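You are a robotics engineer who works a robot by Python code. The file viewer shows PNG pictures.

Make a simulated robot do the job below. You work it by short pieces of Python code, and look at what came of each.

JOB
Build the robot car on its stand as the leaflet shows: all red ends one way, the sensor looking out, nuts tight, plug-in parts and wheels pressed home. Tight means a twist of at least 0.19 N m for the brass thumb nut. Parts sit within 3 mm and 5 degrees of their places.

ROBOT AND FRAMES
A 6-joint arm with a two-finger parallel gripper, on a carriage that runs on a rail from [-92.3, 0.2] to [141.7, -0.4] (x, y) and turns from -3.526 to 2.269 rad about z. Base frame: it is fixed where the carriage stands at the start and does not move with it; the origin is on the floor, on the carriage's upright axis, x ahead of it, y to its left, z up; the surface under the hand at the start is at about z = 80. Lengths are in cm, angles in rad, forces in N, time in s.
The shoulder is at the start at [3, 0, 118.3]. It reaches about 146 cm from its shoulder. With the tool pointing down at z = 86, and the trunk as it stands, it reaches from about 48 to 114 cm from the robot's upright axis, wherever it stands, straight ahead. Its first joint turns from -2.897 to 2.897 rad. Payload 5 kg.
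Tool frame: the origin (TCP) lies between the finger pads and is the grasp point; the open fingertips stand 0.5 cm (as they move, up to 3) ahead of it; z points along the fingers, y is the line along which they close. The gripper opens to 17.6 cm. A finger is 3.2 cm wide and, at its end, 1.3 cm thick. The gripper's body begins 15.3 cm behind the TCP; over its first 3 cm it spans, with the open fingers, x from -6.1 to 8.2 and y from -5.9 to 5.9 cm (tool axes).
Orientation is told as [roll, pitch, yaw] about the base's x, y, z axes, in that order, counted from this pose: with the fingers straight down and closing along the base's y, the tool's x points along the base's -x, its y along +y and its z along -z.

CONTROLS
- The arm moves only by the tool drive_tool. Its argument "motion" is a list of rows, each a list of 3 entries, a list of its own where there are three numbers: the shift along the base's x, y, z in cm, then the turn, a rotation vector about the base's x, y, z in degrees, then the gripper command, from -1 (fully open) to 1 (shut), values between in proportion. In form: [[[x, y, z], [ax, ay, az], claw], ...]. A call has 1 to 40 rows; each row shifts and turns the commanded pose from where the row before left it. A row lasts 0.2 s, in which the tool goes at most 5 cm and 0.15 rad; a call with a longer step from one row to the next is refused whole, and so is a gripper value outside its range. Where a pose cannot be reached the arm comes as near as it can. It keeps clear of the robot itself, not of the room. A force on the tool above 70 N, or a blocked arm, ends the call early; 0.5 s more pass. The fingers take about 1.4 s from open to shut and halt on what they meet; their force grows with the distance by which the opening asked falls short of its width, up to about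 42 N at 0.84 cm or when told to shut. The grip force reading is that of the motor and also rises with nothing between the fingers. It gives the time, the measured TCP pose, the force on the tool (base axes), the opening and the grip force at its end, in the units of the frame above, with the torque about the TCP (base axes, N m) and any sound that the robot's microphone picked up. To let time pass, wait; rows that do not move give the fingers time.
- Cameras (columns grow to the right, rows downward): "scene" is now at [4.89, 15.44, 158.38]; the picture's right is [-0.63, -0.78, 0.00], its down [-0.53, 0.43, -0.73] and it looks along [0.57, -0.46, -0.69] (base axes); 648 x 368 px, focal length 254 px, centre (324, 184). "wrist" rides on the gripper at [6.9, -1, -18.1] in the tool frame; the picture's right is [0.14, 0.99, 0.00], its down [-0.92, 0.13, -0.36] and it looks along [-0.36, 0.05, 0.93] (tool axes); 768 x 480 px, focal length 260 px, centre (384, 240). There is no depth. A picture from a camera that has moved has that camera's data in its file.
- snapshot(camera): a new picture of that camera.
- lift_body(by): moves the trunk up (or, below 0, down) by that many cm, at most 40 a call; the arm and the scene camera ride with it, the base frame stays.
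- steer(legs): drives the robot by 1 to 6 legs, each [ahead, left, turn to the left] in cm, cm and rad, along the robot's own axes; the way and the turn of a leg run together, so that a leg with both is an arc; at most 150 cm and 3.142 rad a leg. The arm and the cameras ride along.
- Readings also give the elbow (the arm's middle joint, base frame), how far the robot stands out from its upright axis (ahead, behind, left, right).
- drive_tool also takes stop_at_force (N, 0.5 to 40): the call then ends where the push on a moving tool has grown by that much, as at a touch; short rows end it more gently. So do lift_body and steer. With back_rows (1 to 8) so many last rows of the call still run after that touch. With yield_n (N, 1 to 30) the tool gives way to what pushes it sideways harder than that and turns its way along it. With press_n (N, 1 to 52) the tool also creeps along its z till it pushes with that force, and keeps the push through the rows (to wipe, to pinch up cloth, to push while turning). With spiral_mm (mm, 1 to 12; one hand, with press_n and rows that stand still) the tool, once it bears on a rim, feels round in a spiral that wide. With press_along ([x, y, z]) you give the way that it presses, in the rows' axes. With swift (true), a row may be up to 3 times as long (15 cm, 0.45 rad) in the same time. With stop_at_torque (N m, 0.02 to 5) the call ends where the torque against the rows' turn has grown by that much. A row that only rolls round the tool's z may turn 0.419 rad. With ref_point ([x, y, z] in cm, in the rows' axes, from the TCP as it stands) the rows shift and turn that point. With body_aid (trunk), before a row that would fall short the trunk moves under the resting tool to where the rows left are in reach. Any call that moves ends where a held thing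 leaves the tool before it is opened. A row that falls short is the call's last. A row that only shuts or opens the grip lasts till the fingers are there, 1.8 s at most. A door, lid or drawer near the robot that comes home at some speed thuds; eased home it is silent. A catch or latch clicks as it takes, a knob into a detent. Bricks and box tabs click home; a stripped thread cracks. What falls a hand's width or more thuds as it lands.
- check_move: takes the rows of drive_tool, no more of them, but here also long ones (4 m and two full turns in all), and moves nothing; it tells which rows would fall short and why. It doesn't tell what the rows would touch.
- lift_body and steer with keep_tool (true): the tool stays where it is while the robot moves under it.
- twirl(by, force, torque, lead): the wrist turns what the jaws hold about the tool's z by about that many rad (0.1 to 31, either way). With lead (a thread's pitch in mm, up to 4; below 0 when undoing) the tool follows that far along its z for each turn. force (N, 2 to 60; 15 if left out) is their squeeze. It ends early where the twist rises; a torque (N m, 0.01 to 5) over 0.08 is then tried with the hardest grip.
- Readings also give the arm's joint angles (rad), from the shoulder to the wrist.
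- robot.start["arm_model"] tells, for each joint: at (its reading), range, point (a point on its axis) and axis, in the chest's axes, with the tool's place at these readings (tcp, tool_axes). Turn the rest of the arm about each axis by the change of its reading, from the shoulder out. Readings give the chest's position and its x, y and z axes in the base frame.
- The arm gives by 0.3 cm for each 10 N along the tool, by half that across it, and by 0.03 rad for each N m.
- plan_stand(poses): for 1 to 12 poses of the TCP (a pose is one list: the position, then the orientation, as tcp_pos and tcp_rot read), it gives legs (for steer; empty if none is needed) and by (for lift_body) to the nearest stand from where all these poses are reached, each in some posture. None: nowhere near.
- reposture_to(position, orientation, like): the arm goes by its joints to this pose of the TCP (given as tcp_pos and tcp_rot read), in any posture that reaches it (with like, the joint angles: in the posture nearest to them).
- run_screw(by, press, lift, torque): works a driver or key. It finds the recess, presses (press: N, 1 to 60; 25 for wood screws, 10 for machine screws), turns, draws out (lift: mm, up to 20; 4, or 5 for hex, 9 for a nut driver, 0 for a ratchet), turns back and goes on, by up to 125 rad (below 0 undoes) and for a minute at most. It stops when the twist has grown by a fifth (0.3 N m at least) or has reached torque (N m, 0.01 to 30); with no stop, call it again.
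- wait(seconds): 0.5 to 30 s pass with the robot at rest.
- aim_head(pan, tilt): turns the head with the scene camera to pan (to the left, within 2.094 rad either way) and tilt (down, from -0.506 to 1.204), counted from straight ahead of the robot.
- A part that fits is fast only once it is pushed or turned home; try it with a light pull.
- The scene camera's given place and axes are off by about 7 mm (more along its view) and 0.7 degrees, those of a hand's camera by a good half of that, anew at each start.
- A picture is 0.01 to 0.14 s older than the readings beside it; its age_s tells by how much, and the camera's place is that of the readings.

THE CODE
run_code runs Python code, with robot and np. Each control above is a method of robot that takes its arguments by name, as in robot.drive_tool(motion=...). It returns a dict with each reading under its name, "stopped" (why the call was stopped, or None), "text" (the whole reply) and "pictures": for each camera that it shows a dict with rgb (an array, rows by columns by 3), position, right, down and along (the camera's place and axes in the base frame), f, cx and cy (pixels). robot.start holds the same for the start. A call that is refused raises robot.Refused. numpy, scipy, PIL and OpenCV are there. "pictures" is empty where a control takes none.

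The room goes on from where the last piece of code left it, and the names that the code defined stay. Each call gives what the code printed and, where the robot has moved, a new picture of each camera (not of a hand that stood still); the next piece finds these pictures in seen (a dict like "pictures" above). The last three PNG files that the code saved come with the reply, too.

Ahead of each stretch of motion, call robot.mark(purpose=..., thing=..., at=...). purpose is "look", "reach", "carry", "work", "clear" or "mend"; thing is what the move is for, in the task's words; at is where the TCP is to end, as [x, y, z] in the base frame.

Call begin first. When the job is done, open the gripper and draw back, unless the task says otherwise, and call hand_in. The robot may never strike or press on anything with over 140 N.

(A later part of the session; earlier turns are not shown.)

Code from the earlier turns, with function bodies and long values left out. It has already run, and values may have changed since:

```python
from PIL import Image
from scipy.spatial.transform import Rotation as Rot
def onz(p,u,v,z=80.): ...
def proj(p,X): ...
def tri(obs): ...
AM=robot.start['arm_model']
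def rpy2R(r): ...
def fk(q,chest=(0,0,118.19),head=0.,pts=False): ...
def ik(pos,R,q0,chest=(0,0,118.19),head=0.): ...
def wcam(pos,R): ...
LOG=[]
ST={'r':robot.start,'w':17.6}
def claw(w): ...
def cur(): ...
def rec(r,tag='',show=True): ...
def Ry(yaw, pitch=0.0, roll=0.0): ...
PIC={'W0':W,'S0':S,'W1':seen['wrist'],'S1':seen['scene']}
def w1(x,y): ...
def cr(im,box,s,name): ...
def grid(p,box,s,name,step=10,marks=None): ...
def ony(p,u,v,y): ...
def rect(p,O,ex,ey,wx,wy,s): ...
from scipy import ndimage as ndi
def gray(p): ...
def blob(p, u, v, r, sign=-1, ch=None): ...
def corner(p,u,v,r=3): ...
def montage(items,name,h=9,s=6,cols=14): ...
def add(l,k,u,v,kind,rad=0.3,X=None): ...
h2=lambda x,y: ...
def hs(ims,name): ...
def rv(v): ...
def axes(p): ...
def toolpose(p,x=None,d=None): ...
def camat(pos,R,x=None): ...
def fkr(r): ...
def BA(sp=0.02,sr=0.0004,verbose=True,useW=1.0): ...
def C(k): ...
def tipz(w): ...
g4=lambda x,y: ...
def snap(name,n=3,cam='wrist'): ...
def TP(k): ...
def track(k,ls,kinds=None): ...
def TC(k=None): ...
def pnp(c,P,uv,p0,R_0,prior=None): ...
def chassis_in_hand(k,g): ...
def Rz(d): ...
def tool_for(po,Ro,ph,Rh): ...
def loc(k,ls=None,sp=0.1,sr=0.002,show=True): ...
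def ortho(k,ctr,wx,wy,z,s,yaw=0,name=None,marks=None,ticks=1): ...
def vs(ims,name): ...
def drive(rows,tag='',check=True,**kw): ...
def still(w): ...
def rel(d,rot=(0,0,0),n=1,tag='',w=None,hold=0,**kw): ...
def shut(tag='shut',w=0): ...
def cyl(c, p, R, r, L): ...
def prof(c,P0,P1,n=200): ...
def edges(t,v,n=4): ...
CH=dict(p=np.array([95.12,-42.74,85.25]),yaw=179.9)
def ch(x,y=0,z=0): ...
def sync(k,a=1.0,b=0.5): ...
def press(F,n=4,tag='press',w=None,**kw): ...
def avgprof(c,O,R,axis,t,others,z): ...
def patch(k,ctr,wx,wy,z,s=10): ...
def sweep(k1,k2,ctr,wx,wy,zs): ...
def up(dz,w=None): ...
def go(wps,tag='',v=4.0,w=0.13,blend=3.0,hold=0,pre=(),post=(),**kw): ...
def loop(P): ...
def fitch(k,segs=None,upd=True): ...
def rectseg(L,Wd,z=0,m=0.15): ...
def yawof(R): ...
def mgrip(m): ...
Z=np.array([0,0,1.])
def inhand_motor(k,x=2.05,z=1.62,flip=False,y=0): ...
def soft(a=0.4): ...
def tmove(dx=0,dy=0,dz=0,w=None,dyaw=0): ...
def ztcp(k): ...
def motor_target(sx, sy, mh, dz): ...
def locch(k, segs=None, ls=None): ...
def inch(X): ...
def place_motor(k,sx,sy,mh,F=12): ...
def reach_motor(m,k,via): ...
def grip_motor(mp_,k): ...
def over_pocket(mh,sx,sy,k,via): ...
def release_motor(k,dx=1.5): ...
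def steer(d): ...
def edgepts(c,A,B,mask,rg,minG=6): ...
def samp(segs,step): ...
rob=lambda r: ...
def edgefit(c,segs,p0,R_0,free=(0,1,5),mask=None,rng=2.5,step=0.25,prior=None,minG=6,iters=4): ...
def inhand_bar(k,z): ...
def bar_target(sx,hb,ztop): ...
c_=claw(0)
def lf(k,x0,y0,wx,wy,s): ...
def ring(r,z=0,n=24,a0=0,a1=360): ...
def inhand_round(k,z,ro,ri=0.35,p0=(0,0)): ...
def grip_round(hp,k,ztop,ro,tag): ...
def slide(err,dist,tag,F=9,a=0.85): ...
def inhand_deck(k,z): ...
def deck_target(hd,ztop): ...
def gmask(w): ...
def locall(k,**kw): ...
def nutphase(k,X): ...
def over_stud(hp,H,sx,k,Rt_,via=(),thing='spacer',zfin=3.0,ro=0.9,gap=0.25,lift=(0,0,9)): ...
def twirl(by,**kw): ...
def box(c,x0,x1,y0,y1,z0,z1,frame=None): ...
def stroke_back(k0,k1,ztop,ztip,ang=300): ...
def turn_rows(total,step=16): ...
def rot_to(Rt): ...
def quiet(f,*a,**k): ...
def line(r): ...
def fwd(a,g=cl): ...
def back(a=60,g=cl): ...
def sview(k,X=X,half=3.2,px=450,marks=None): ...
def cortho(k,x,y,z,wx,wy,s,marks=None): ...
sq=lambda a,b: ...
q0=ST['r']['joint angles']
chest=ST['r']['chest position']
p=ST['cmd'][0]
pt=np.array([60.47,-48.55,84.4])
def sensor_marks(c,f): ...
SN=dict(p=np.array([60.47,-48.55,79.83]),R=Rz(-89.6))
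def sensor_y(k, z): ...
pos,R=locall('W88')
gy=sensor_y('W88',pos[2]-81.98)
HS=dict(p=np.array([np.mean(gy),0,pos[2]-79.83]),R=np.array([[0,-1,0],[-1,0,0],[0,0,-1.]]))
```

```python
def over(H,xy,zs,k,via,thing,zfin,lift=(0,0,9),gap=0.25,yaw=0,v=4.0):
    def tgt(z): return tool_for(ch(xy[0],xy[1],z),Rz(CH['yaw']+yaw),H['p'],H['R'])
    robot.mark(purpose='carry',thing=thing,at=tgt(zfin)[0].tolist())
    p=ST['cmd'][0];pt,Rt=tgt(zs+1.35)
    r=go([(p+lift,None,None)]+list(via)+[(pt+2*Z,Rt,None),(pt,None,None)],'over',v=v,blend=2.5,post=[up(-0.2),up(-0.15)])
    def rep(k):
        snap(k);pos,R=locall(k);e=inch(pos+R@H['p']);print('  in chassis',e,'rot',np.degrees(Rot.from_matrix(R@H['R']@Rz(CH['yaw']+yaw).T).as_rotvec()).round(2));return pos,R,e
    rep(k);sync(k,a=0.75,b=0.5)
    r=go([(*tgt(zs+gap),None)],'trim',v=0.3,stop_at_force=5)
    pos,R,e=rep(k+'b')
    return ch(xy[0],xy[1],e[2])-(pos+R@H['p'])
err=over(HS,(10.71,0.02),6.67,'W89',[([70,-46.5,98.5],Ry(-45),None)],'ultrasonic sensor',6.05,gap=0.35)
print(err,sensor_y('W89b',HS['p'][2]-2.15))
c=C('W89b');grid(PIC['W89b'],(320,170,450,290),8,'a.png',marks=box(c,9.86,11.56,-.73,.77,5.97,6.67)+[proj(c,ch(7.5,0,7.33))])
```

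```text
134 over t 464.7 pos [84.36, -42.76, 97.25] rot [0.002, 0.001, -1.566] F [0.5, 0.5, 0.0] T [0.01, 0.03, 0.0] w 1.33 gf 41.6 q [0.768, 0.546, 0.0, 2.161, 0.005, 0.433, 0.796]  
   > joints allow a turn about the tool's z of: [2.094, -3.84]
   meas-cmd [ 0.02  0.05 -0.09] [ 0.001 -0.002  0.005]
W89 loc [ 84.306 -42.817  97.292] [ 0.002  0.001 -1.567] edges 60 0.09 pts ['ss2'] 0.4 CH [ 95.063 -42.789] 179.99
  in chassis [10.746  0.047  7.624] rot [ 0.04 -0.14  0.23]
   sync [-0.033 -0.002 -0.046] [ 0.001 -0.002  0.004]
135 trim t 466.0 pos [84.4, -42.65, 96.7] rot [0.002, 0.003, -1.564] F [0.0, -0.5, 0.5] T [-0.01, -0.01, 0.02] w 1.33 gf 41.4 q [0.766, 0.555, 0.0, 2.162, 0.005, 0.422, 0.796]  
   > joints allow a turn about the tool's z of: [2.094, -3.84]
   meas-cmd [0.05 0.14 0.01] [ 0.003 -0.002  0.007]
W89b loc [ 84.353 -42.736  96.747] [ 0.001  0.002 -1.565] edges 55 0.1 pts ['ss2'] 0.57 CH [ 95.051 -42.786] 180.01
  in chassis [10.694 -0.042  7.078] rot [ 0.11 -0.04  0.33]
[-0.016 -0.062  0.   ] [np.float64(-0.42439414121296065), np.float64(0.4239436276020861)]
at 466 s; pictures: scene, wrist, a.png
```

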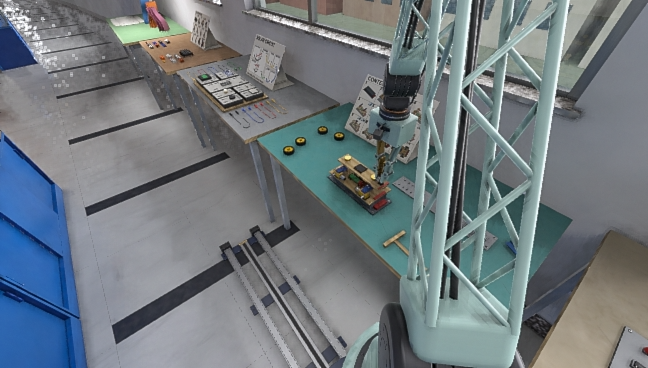

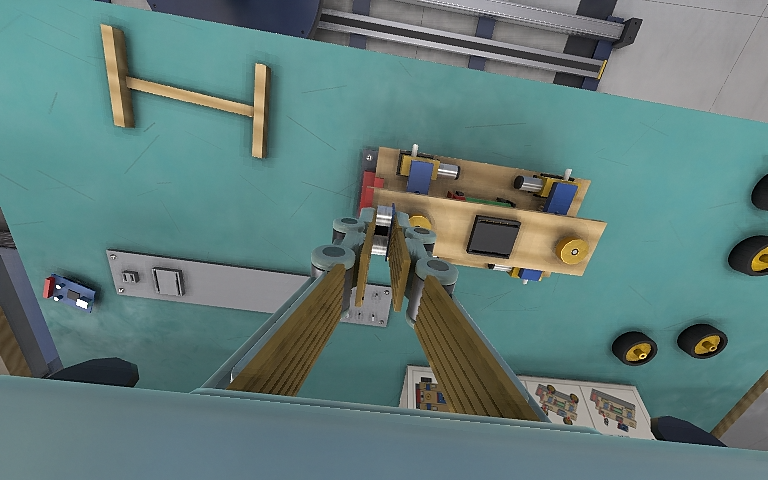

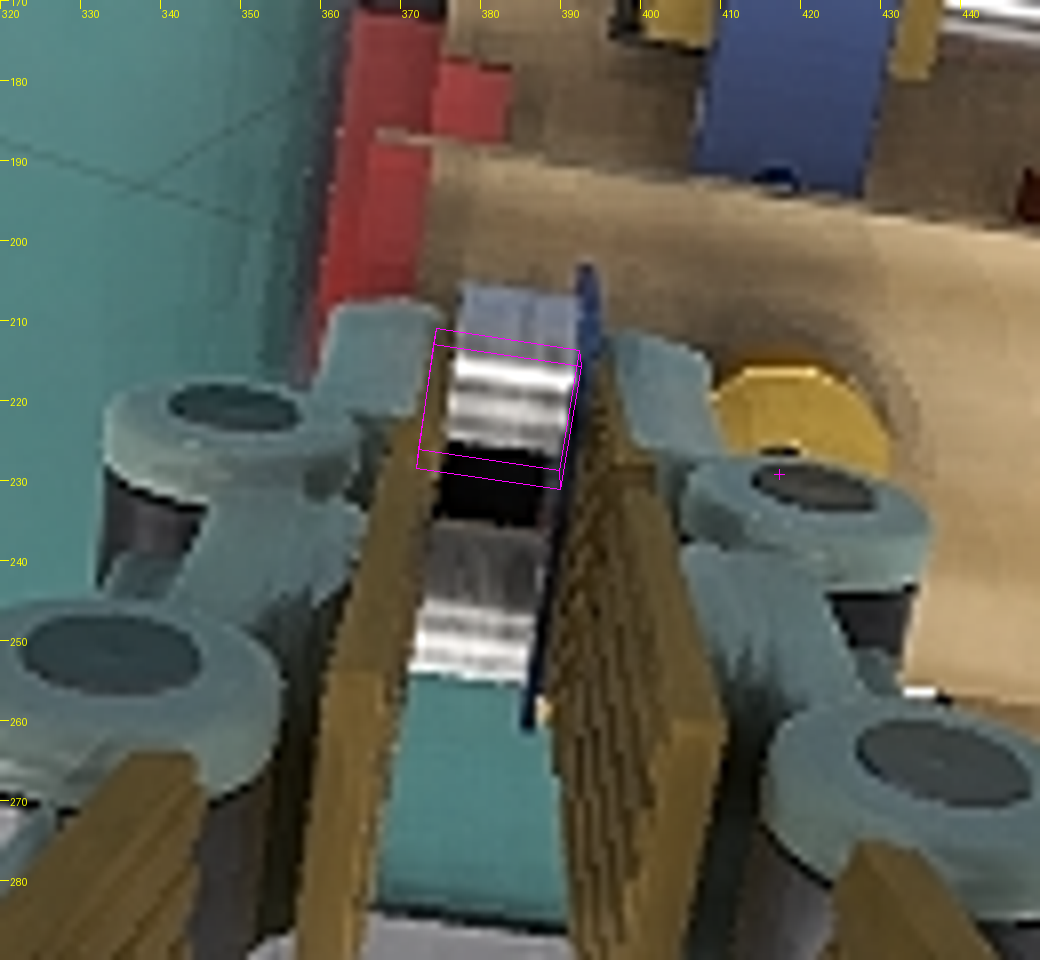

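```python
rows=[[[0.8*err[0],0.8*err[1],-0.05],[0,0,-0.2],c_]]+[[[0,0,-0.18],[0,0,0],c_]]*8
r=drive(rows,'insert sensor',stop_at_force=6,yield_n=3)
snap('W90');pos,R=locall('W90');print(inch(pos+R@HS['p']),sensor_y('W90',HS['p'][2]-2.15))
```

```text
136 insert sensor t 467.5 pos [84.4, -42.71, 96.43] rot [0.004, 0.001, -1.564] F [0.4, 0.4, 0.0] T [0.04, -0.02, -0.03] w 1.33 gf 41.6 q [0.766, 0.562, 0.0, 2.166, 0.003, 0.412, 0.798] STOP stopped in row 6: the force on the tool changed by as much as was asked; the commanded pose now lies on the row's line, as far along as the tool got
   > joints allow a turn about the tool's z of: [2.094, -3.84]
   > stopped in row 6: the force on the tool changed by as much as was asked; the commanded pose now lies on the row's line, as far along as the tool got
   meas-cmd [0.06 0.13 0.  ] [ 0.001 -0.004  0.011]
W90 loc [ 84.339 -42.738  96.272] [ 0.002  0.001 -1.566] edges 55 0.11 pts ['ss2'] 0.35 CH [ 95.072 -42.765] 179.98
[10.726 -0.01   6.604] [np.float64(-0.4275421208494832), np.float64(0.42291238903801914)]
at 468 s; pictures: scene, wrist
```

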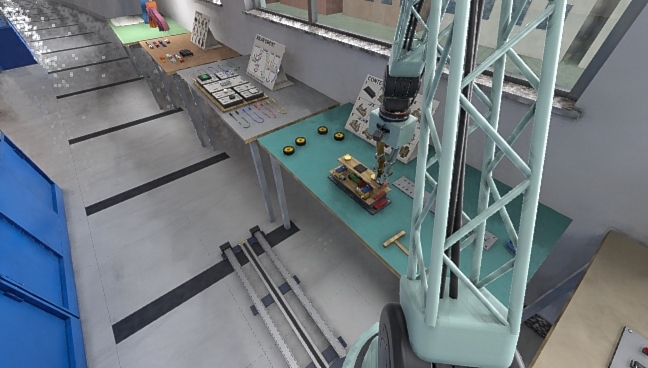

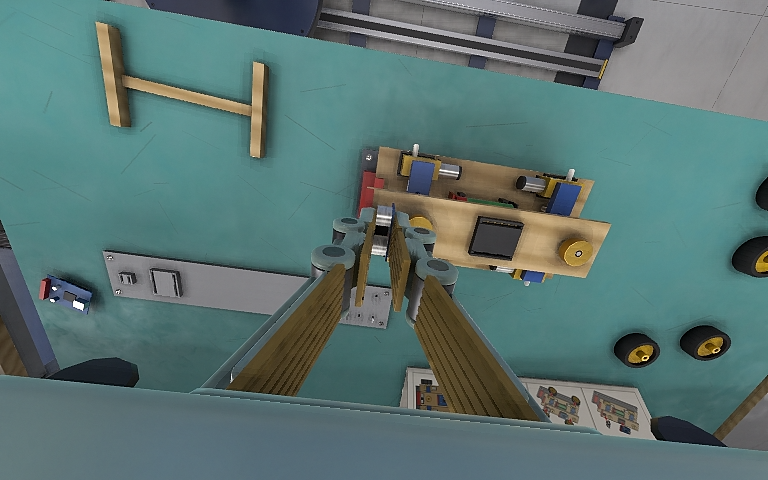

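```python
robot.mark(purpose='work',thing='ultrasonic sensor',at=(ST['cmd'][0]+[0,0,-0.6]).tolist())
r=robot.drive_tool(motion=[still(0)]*5,press_n=13);rec(r,'press sensor')
snap('W91');pos,R=locall('W91');print(inch(pos+R@HS['p']),sensor_y('W91',HS['p'][2]-2.15))
```

```text
137 press sensor t 468.9 pos [84.39, -42.71, 95.91] rot [0.004, 0.001, -1.566] F [-1.4, 0.8, 10.3] T [0.02, -0.04, -0.01] w 1.33 gf 42.2 q [0.768, 0.567, 0.0, 2.168, 0.009, 0.403, 0.792]  
   > mean force: [-1.31, 0.66, 8.64]
   > joints allow a turn about the tool's z of: [2.094, -3.84]
   > heard: snap
W91 loc [ 84.31  -42.763  95.87 ] [ 0.004  0.001 -1.566] edges 56 0.1 pts ['ss2'] 0.2 CH [ 95.095 -42.764] 179.95
[10.768  0.025  6.202] [np.float64(-0.4314159484380255), np.float64(0.42046725146425745)]
at 469 s; pictures: scene, wrist
```

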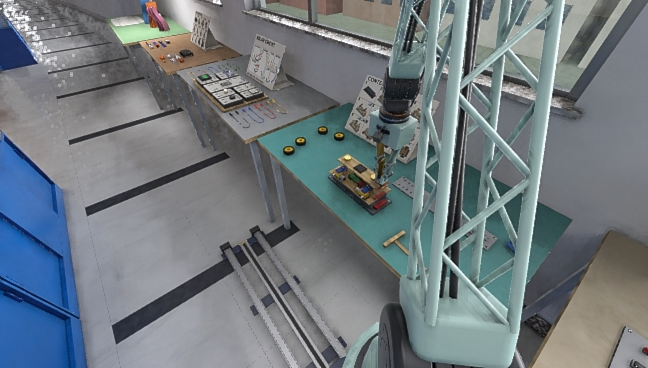

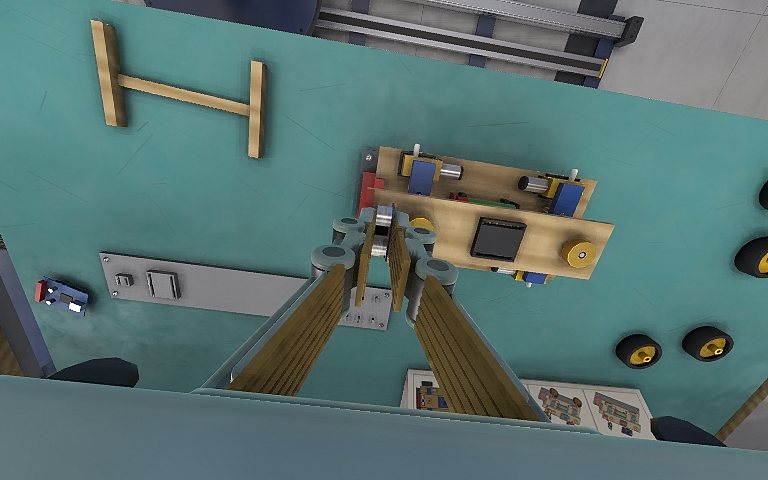

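```python
r=robot.drive_tool(motion=[still(0)]*4,press_n=18);rec(r,'press sensor')
snap('W92');pos,R=locall('W92');print(inch(pos+R@HS['p']))
F=r['contact_force'][2];ST['cmd']=(pos-[0,0,0.03*F],R)
r=drive([[[0,0,0.03*F],[0,0,0],c_],[[0,0,0.12],[0,0,0],c_],still(0),still(0),still(0)],'light pull')
snap('W93');pos,R=locall('W93');print(inch(pos+R@HS['p']),sensor_y('W93',HS['p'][2]-2.15))
```

```text
138 press sensor t 469.9 pos [84.39, -42.7, 95.9] rot [0.004, 0.001, -1.566] F [-2.1, 1.9, 19.2] T [0.04, -0.01, -0.01] w 1.33 gf 41.4 q [0.768, 0.569, 0.0, 2.166, 0.007, 0.403, 0.794]  
   > mean force: [-1.78, 0.99, 16.22]
   > joints allow a turn about the tool's z of: [2.094, -3.84]
W92 loc [ 84.321 -42.767  95.875] [ 0.004  0.    -1.566] edges 55 0.1 pts ['ss2'] 0.13 CH [ 95.111 -42.766] 179.93
[10.772  0.031  6.207]
139 light pull t 471.0 pos [84.4, -42.71, 95.93] rot [0.004, 0.001, -1.566] F [-0.1, 0.7, -2.8] T [0.02, -0.03, -0.05] w 1.33 gf 41.1 q [0.768, 0.567, 0.0, 2.168, 0.007, 0.405, 0.794]  
   > mean force: [0.0, -0.33, -3.05]
   > joints allow a turn about the tool's z of: [2.094, -3.84]
   meas-cmd [ 0.08  0.06 -0.06] [0.001 0.    0.   ]
W93 loc [ 84.328 -42.751  95.892] [ 0.003  0.001 -1.566] edges 55 0.1 pts ['ss2'] 0.04 CH [ 95.119 -42.762] 179.92
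[10.776  0.02   6.224] [np.float64(-0.4362442189978178), np.float64(0.4208767658780973)]
at 471 s; pictures: scene, wrist
```

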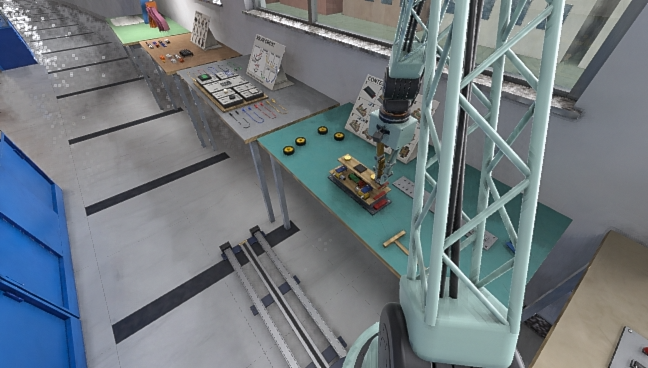

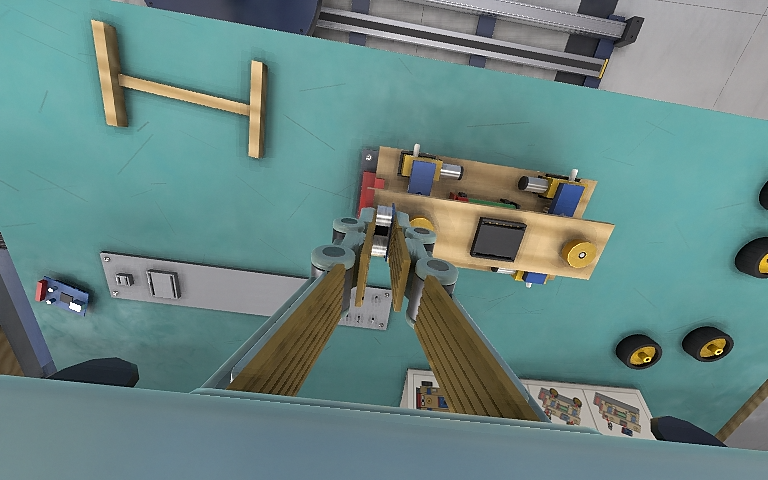

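```python
p=ST['cmd'][0]
print([np.round(onz(C('W93'),u,v,80.8)[:2],2) for u,v in [(43,277),(88.5,292),(87,318)]])
robot.mark(purpose='clear',thing='ultrasonic sensor',at=(p+[0,0,3.5]).tolist())
r=drive([[[0,0,-0.08],[0,0,0],c_],still(2.4),[[0,0,1.2],[0,0,0],claw(2.4)],[[0,0,2.3],[0,0,0],claw(2.4)]],'clear')
pt=np.array([39.5,-64.45,83.3])
robot.mark(purpose='reach',thing='controller board',at=pt.tolist())
r=go([([76,-47,100],Ry(-78),3.5),([46,-62.5,95],Ry(-28),6.5),(pt+6*Z,Ry(-23),None),(pt+0.5*Z,None,None)],'to board',v=4,blend=3,post=[up(-0.3),up(-0.2)])
snap('W94');pos,R=locall('W94')
grid(PIC['W94'],(320,165,450,295),8,'a.png')
```

```text
[array([ 37.55, -61.46]), array([ 43.37, -63.14]), array([ 41.93, -68.08])]
140 clear t 472.5 pos [84.29, -42.73, 99.34] rot [0.006, -0.004, -1.566] F [0.3, 0.3, 0.1] T [0.03, 0.06, 0.0] w 2.37 gf 0.0 q [0.768, 0.517, 0.0, 2.155, 0.007, 0.464, 0.792]  
   > joints allow a turn about the tool's z of: [2.094, -3.84]
   meas-cmd [-0.03  0.04 -0.07] [-0.004 -0.002  0.   ]
141 to board t 476.5 pos [39.5, -64.52, 83.46] rot [-0.002, 0.0, -0.401] F [1.5, 0.7, 7.7] T [0.07, 0.0, -0.01] w 4.56 gf 41.2 q [1.578, 0.778, 0.0, 2.124, -0.005, 0.237, -1.171]  
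   > joints allow a turn about the tool's z of: [4.189, -1.745]
   meas-cmd [ 0.   -0.07  0.16] [-0.002  0.001  0.   ]
W94 loc [ 39.485 -64.471  83.488] [-0.001  0.001 -0.4  ] edges 0 None pts [] None CH [ 95.119 -42.762] 179.92
at 477 s; pictures: scene, wrist, a.png
```

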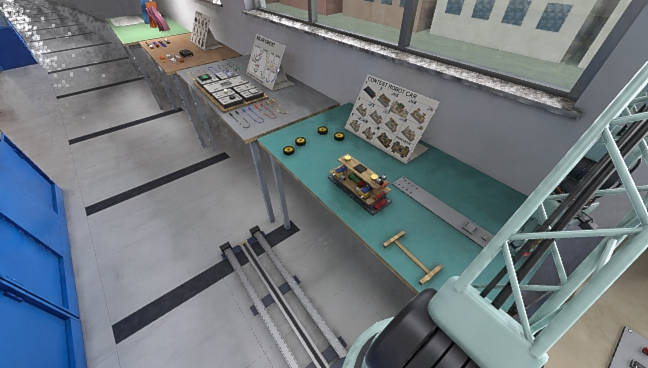

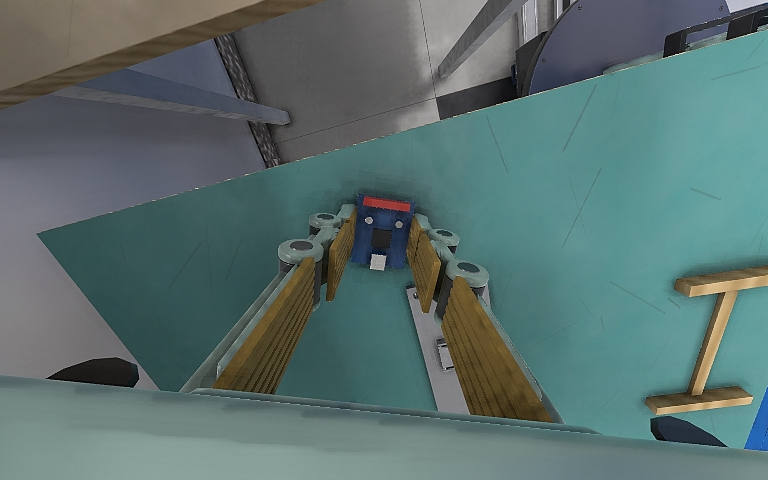

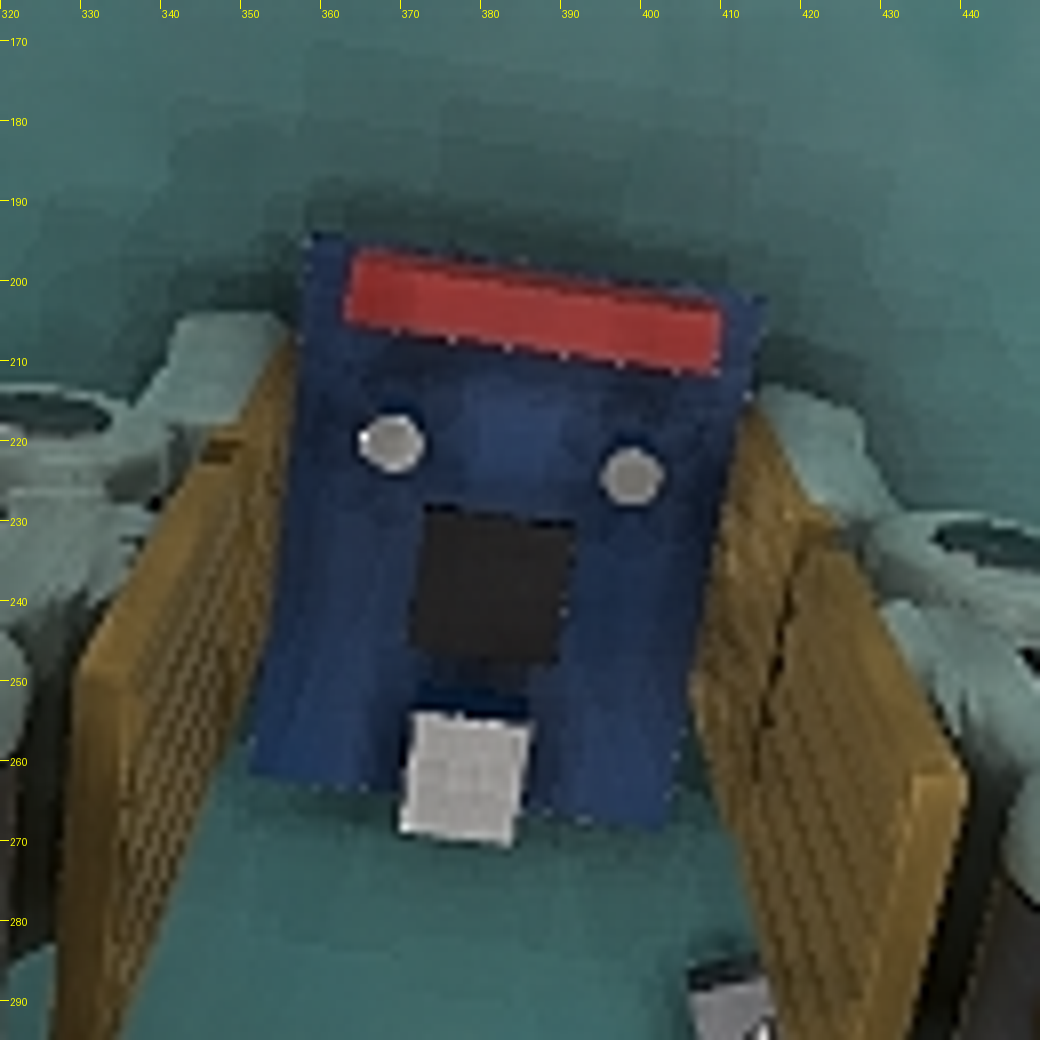

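```python
c=TC('W94')
cor=[(358.7,194),(415.5,202),(403,268.7),(351,261.5)]
for z in (2.3,2.5,2.7,2.9):
    P=np.array([onz(c,u,v,z) for u,v in cor]);print(z,P.mean(0).round(3),[round(np.linalg.norm(P[i]-P[(i+1)%4]),2) for i in range(4)])
# height of the board from the oblique views: parallax of the white USB shell and of the PCB corners
for k,uv in (('W47',[(68.5,260.7),(109.5,279.3),(105.5,299.7)]),):
    for z in (80.6,80.8,81.0,81.2):
        P=np.array([onz(C(k),u,v,z) for u,v in uv]);print(k,z,((P[0]+P[2])/2).round(2),np.linalg.norm(P[0]-P[1]).round(2),np.linalg.norm(P[1]-P[2]).round(2))
pos,R=TP('W94');print(pos+R@np.array([onz(c,u,v,2.6) for u,v in cor]).mean(0))
ims=[]
for k in ('W93','W47','W78'):
    cc=C(k);u,v=proj(cc,np.array([39.5,-64.5,81]));u=int(u);v=int(v);ims.append(grid(PIC[k],(u-35,v-35,u+35,v+35),9,None))
hs(ims,'b.png')
```

```text
2.3 [-0.239 -0.007  2.3  ] [np.float64(4.54), np.float64(6.01), np.float64(4.59), np.float64(5.95)]
2.5 [-0.311  0.002  2.5  ] [np.float64(4.58), np.float64(6.07), np.float64(4.63), np.float64(6.01)]
2.7 [-0.383  0.01   2.7  ] [np.float64(4.63), np.float64(6.13), np.float64(4.68), np.float64(6.07)]
2.9 [-0.455  0.019  2.9  ] [np.float64(4.67), np.float64(6.19), np.float64(4.72), np.float64(6.13)]
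W47 80.6 [ 39.31 -64.63  80.6 ] 5.98 4.34
W47 80.8 [ 39.56 -64.48  80.8 ] 5.94 4.32
W47 81.0 [ 39.8  -64.33  81.  ] 5.91 4.29
W47 81.2 [ 40.05 -64.17  81.2 ] 5.88 4.27
[ 39.803 -64.604  80.888]
at 477 s; pictures: b.png
```

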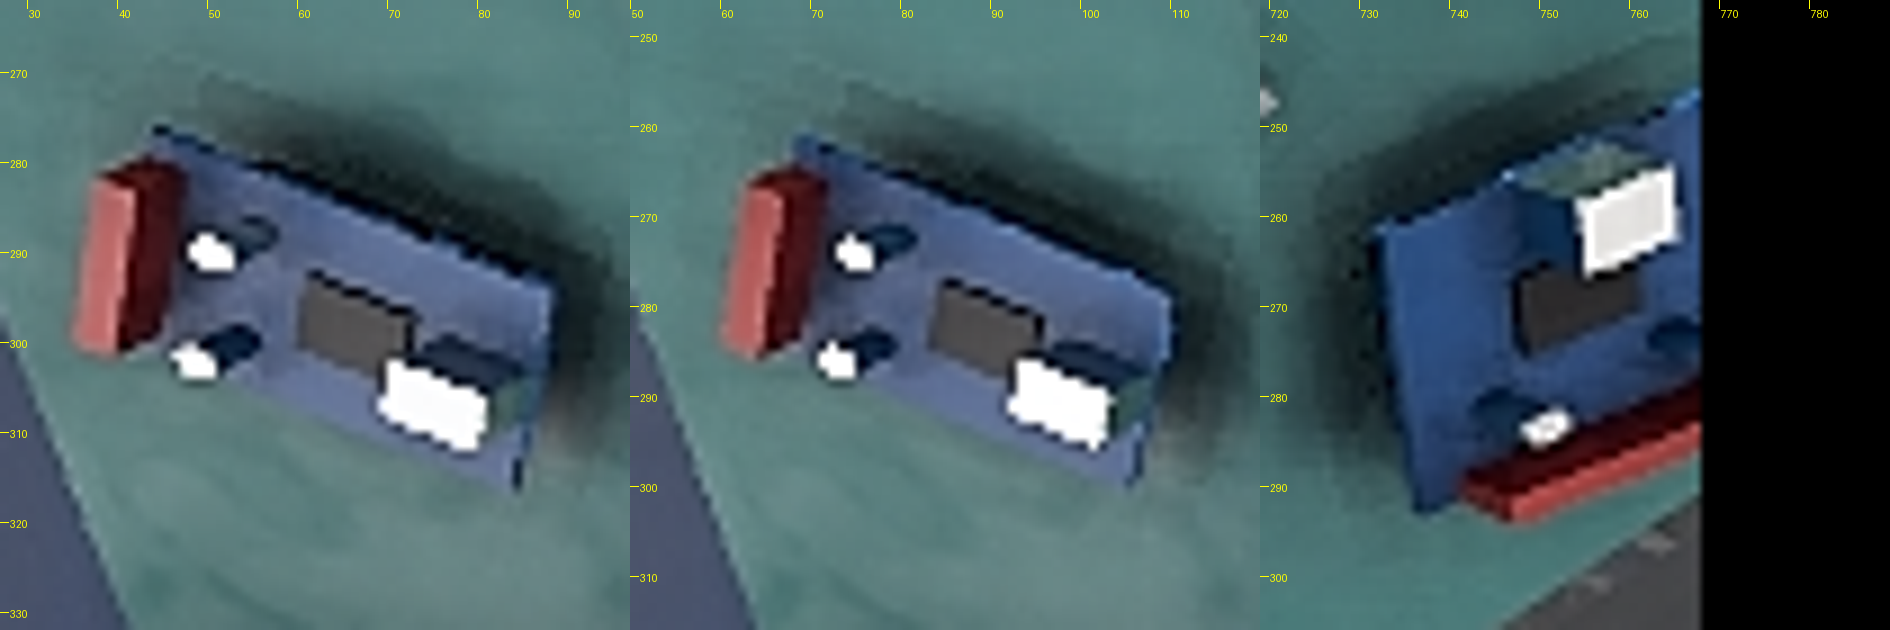

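```python
BSEG=[((-2.85,-2.3,0),(-1.9,-2.3,0)),((-2.85,2.3,0),(-1.9,2.3,0)),((1.9,-2.3,0),(2.85,-2.3,0)),((1.9,2.3,0),(2.85,2.3,0)),((3.02,-2.15,0),(3.02,2.15,0)),((-3,-2.15,0),(-3,-.9,0)),((-3,.9,0),(-3,2.15,0))]
def inhand_board(k,z,free=(0,1,5)):
    c=TC(k);c=dict(c);I=np.asarray(c['rgb'],float);b=np.clip((I[...,1]-0.75*I[...,2])*4+100,0,255);c['rgb']=np.dstack([b]*3).astype(np.uint8)
    segs=[s for s in BSEG]
    p,R,inf=edgefit(c,segs,np.array([-.29,0,z]),np.eye(3),free=free,step=0.1,rng=1.5,minG=3)
    print(k,p.round(3),round(np.degrees(Rot.from_matrix(R).as_rotvec()[2]),2),inf['n'],inf['of'],inf['med']);return p,R,inf
p,R_,inf=inhand_board('W94',2.45);inhand_board('W94',2.45,(0,1,2,5))
grid(PIC['W94'],(335,180,435,280),10,'a.png',marks=[proj(TC(),np.array([p+R_@[x,y,0] for x,y in sq(3,2.3)]))])
ims=[cortho(k,0,0,6.67,5,5,110,marks=[sq(2,1.85),[(0,0)]]) for k in ('W76','W77','W93')];hs(ims,'b.png')
for k in ('W76','W77','W93','W71'): print(k,inch(C(k)['position']))
```

```text
W94 [-0.275  0.014  2.45 ] -0.17 89 102 0.29
W94 [-0.236 -0.021  2.299] 0.13 96 102 0.29
W76 [ 0.327 -0.727 27.829]
W77 [ 0.22   0.636 27.896]
W93 [11.78  -7.068 28.708]
W71 [-9.047 -7.026 27.213]
at 477 s; pictures: a.png, b.png
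```

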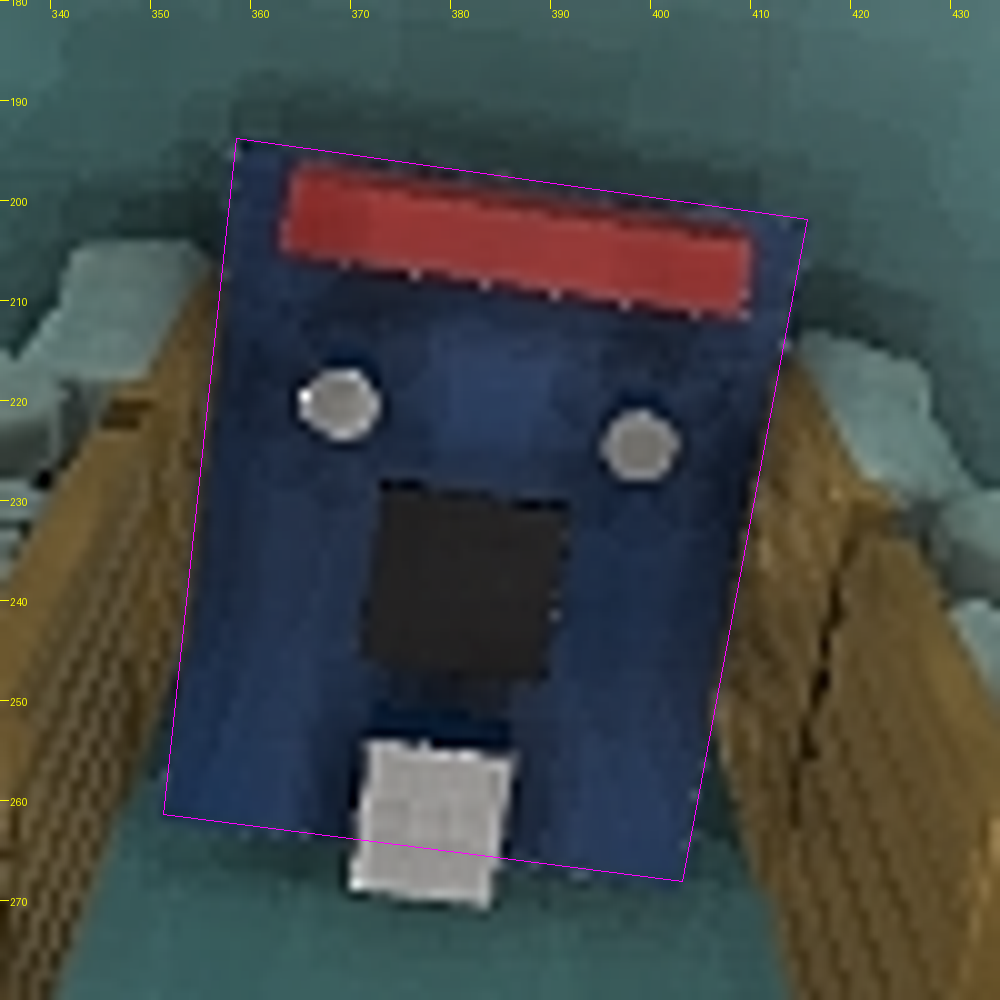

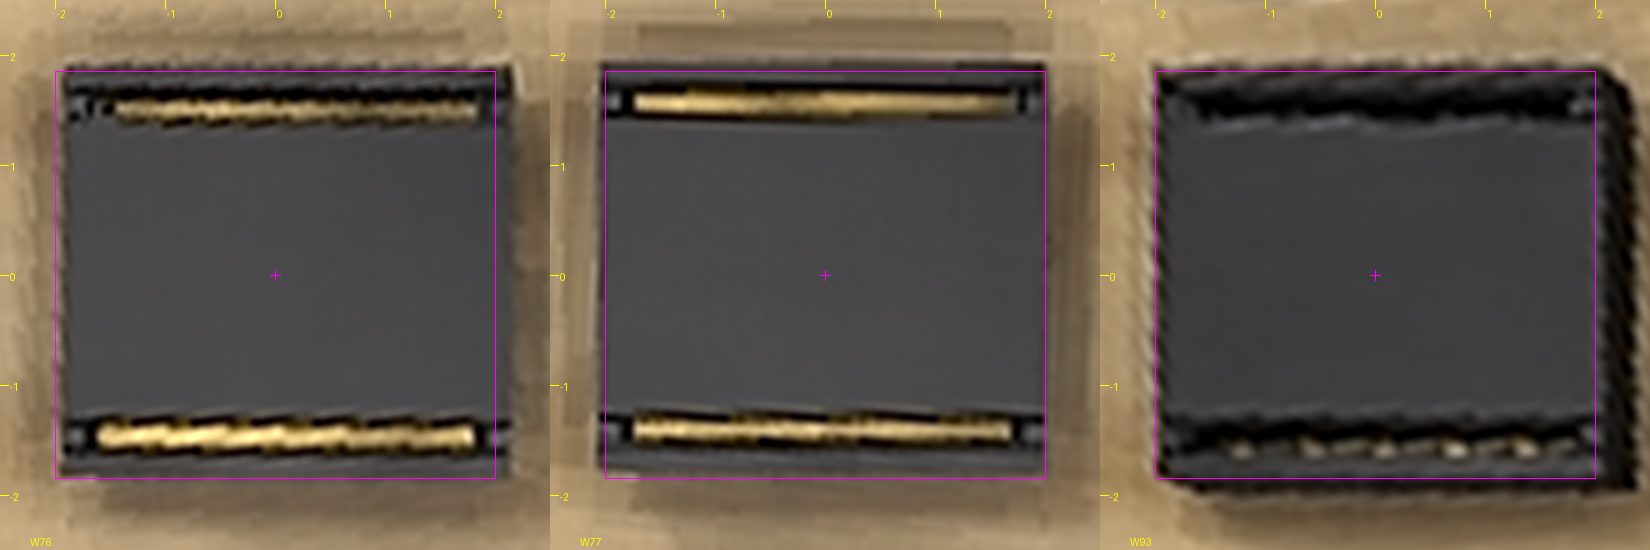

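```python
ST['w']=0
HB=dict(p=np.array([-0.26,0.0,3.64]),R=np.diag([1.,-1,-1]))
err=over(HB,(0.0,0.03),6.67,'W95',[([52,-60,99],Ry(-18),None),([84,-47.5,101],Ry(-4),None)],'controller board',6.2,gap=0.35,lift=(0,0,8))
print(err);p,R_,inf=inhand_board('W95b',2.4)
c=C('W95b');grid(PIC['W95b'],(320,170,450,290),8,'a.png',marks=box(c,-2,2,-1.82,1.88,5.97,6.67)+[proj(TC(),np.array([p+R_@[x,y,0] for x,y in sq(3,2.3)]))])
```

```text
142 over t 478.2 pos [47.0, -61.38, 96.01] rot [-0.01, 0.007, -0.351] F [1.4, 2.8, 1.6] T [-0.45, 0.23, -0.03] w 0.02 gf 31.8 q [1.452, 0.569, 0.0, 2.161, -0.024, 0.407, -1.079] STOP stopped in row 7: the held thing left the tool; the commanded pose is now the measured one
   > joints allow a turn about the tool's z of: [4.014, -1.92]
   > stopped in row 7: the held thing left the tool; the commanded pose is now the measured one
   meas-cmd [-0.13  0.35  0.01] [-0.007  0.01  -0.025]
W95 loc [ 46.99  -61.566  96.044] [-0.014  0.007 -0.351] edges 0 None pts [] None CH [ 95.119 -42.762] 179.92
  in chassis [47.9   18.998  7.152] rot [ -0.71   0.55 -20.06]
   sync [-0.141  0.168  0.043] [-0.011  0.011 -0.025]
Traceback (most recent call last):
  File "code123", line 3, in <module>
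    err=over(HB,(0.0,0.03),6.67,'W95',[([52,-60,99],Ry(-18),None),([84,-47.5,101],Ry(-4),None)],'controller board',6.2,gap=0.35,lift=(0,0,8))
  File "code116", line 9, in over
    r=go([(*tgt(zs+gap),None)],'trim',v=0.3,stop_at_force=5)
  File "code40", line 9, in go
    return drive(rows,tag,**kw)
  File "code27", line 4, in drive
    assert len(rows)<=40,len(rows)
           ^^^^^^^^^^^^^
AssertionError: 174
at 478 s; pictures: scene, wrist
```

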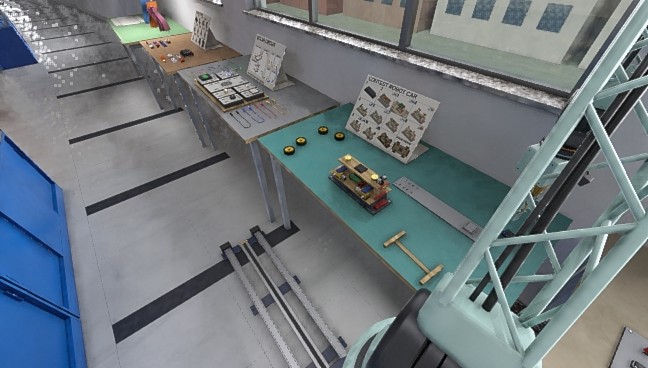

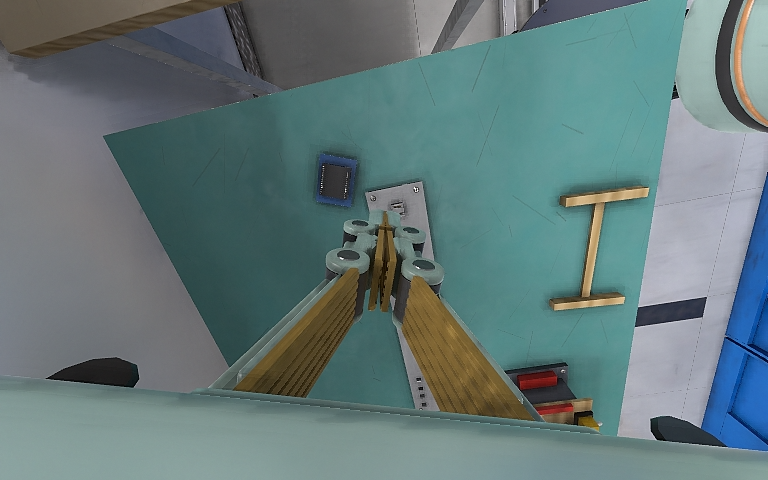

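```python
print(LOG[-1]['r']['text'])
snap('W96',n=6)
a=ortho('W96',(41.5,-66),10,10,81.05,90)
b=grid(PIC['W96'],(300,140,375,220),11,None)
hs([a,b],'a.png')
print(C('W96')['position'])
# component heights from the stored views
for nm,o in dict(usb_far1=[(C('W94'),370,268.6),(C('W47'),101.8,295.7)],usb_far2=[(C('W94'),384,270.6),(C('W47'),103.5,289.7)],red1=[(C('W94'),363,205),(C('W47'),64.3,285.7)],red2=[(C('W94'),409.7,211.8),(C('W47'),66.8,267)],pcb1=[(C('W94'),351.3,261.5),(C('W47'),105.8,300)],pcb2=[(C('W94'),403.2,268.3),(C('W47'),109.7,279)]).items():
    X,e=tri(o);pos,R=TP('W94');print(nm,X.round(2),(R.T@(X-pos)).round(2),e)
```

```text
time: 478.2
tcp_pos: [47.0, -61.38, 96.01]
tcp_rot: [-0.01, 0.007, -0.351]
contact_force: [1.4, 2.8, 1.6]
wrist_torque: [-0.45, 0.23, -0.03]
width: 0.02
finger_force: 31.8
joint angles: [1.452, 0.569, 0.0, 2.161, -0.024, 0.407, -1.079]
elbow: [44.78, -38.8, 170.72]
joints allow a turn about the tool's z of: [4.014, -1.92]
trunk travel left (down, up): [-15.0, 20.0]
robot x, y, heading: [36.89, -0.02, 0.003]
stands out: [127.8, 152.3, 35.4, 68.1]
chest position: [37.09, 0.11, 118.23]
chest axes: [[1.0, 0.0008, -0.0012], [-0.0008, 1.0, -0.0023], [0.0012, 0.0023, 1.0]]
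head pan, tilt: [-0.679, 0.756]
stopped in row 7: the held thing left the tool; the commanded pose is now the measured one
[ 40.258 -59.887 114.206]
usb_far1 [ 42.28 -66.25  81.82] [-3.27 -0.54  1.66] [[0.6, -0.5], [0.1, 0.3]]
usb_far2 [ 42.77 -65.13  81.78] [-3.28  0.68  1.7 ] [[0.8, -0.7], [0.2, 0.5]]
red1 [ 36.86 -65.28  81.7 ] [ 2.1  -1.77  1.8 ] [[0.7, -0.6], [0.2, 0.4]]
red2 [ 38.28 -61.85  81.72] [2.13 1.95 1.77] [[1.1, -0.9], [0.4, 0.6]]
pcb1 [ 41.63 -67.8   80.91] [-3.27 -2.23  2.58] [[0.8, -0.7], [0.1, 0.5]]
pcb2 [ 43.37 -63.55  81.05] [-3.22  2.37  2.44] [[0.6, -0.6], [0.2, 0.4]]
at 478 s; pictures: a.png
```

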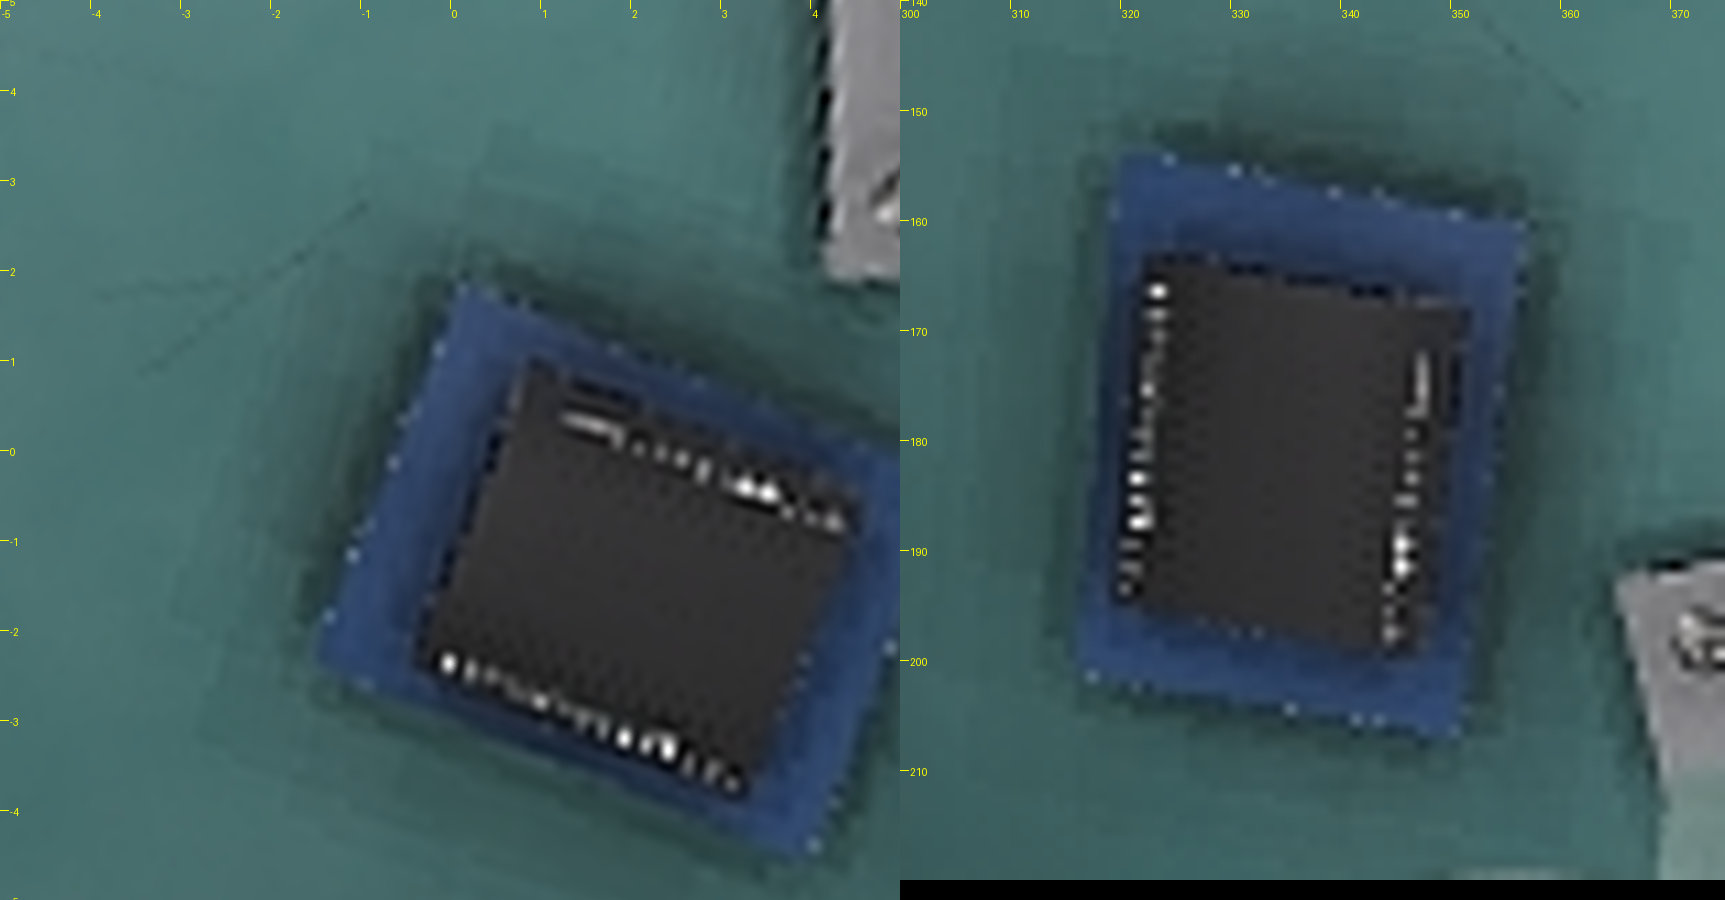

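```python
p=snap('S96',cam='scene');Image.fromarray(p['rgb']).resize((1296,736),Image.LANCZOS).save('a.png')
Image.fromarray(PIC['S0']['rgb']).resize((1296,736),Image.LANCZOS).save('b.png')
Image.fromarray(PIC['W96']['rgb']).resize((1536,960),Image.LANCZOS).save('c.png')
def Rtilt(head,th,camtop=True):
    # tool pointing toward 'head' (deg) and down, th deg from vertical
    h=np.array([np.cos(np.radians(head)),np.sin(np.radians(head)),0]);t=np.radians(th)
    z=h*np.sin(t)-Z*np.cos(t);x=(h*np.cos(t)+Z*np.sin(t))*(1 if camtop else -1)
    return np.c_[x,np.cross(z,x),z]
q0=ST['r']['joint angles'];chest=ST['r']['chest position']
for nm,R_,P_ in [('left top',Rtilt(-21,60),(40,-66,83)),('vert',Rtilt(-21,0),(44,-68,90)),('right under',Rtilt(-21,-58),(46,-69,84)),('right top',Rtilt(159,60),(46,-68,83))]:
    best=None
    for s in range(12):
        qq=np.array(q0)+np.random.randn(7)*(0.8 if s else 0)
        q,e=ik(np.array(P_,float),R_,qq,chest)
        if e<0.01:
            _,_,J=fk(q,chest,pts=True);print(nm,q.round(2),'wrist',J[5].round(0),'elbow',J[3].round(0));break
print(AM['range'])
```

```text
left top [ 2.02  1.05  0.    2.12  1.5   1.05 -0.03] wrist [ 13. -56. 100.] elbow [ 15. -53. 147.]
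vert [ 1.51  0.71  0.    2.03 -0.    0.4   1.99] wrist [ 44. -68. 123.] elbow [ 43. -45. 165.]
right under [ 1.18  1.13  0.    1.55 -0.69  1.35  2.8 ] wrist [ 72. -79. 102.] elbow [ 63. -56. 142.]
right top [ 1.17  1.15  0.    1.56 -0.69  1.37 -0.32] wrist [ 73. -78. 100.] elbow [ 64. -56. 140.]
[[-2.86234, 2.86234], [-1.46608, 2.05949], [0.0, 0.0], [0.03491, 2.56563], [-2.86234, 2.86234], [-2.00713, 2.00713], [-3.00197, 3.00197]]
at 478 s; pictures: a.png, b.png, c.png
```

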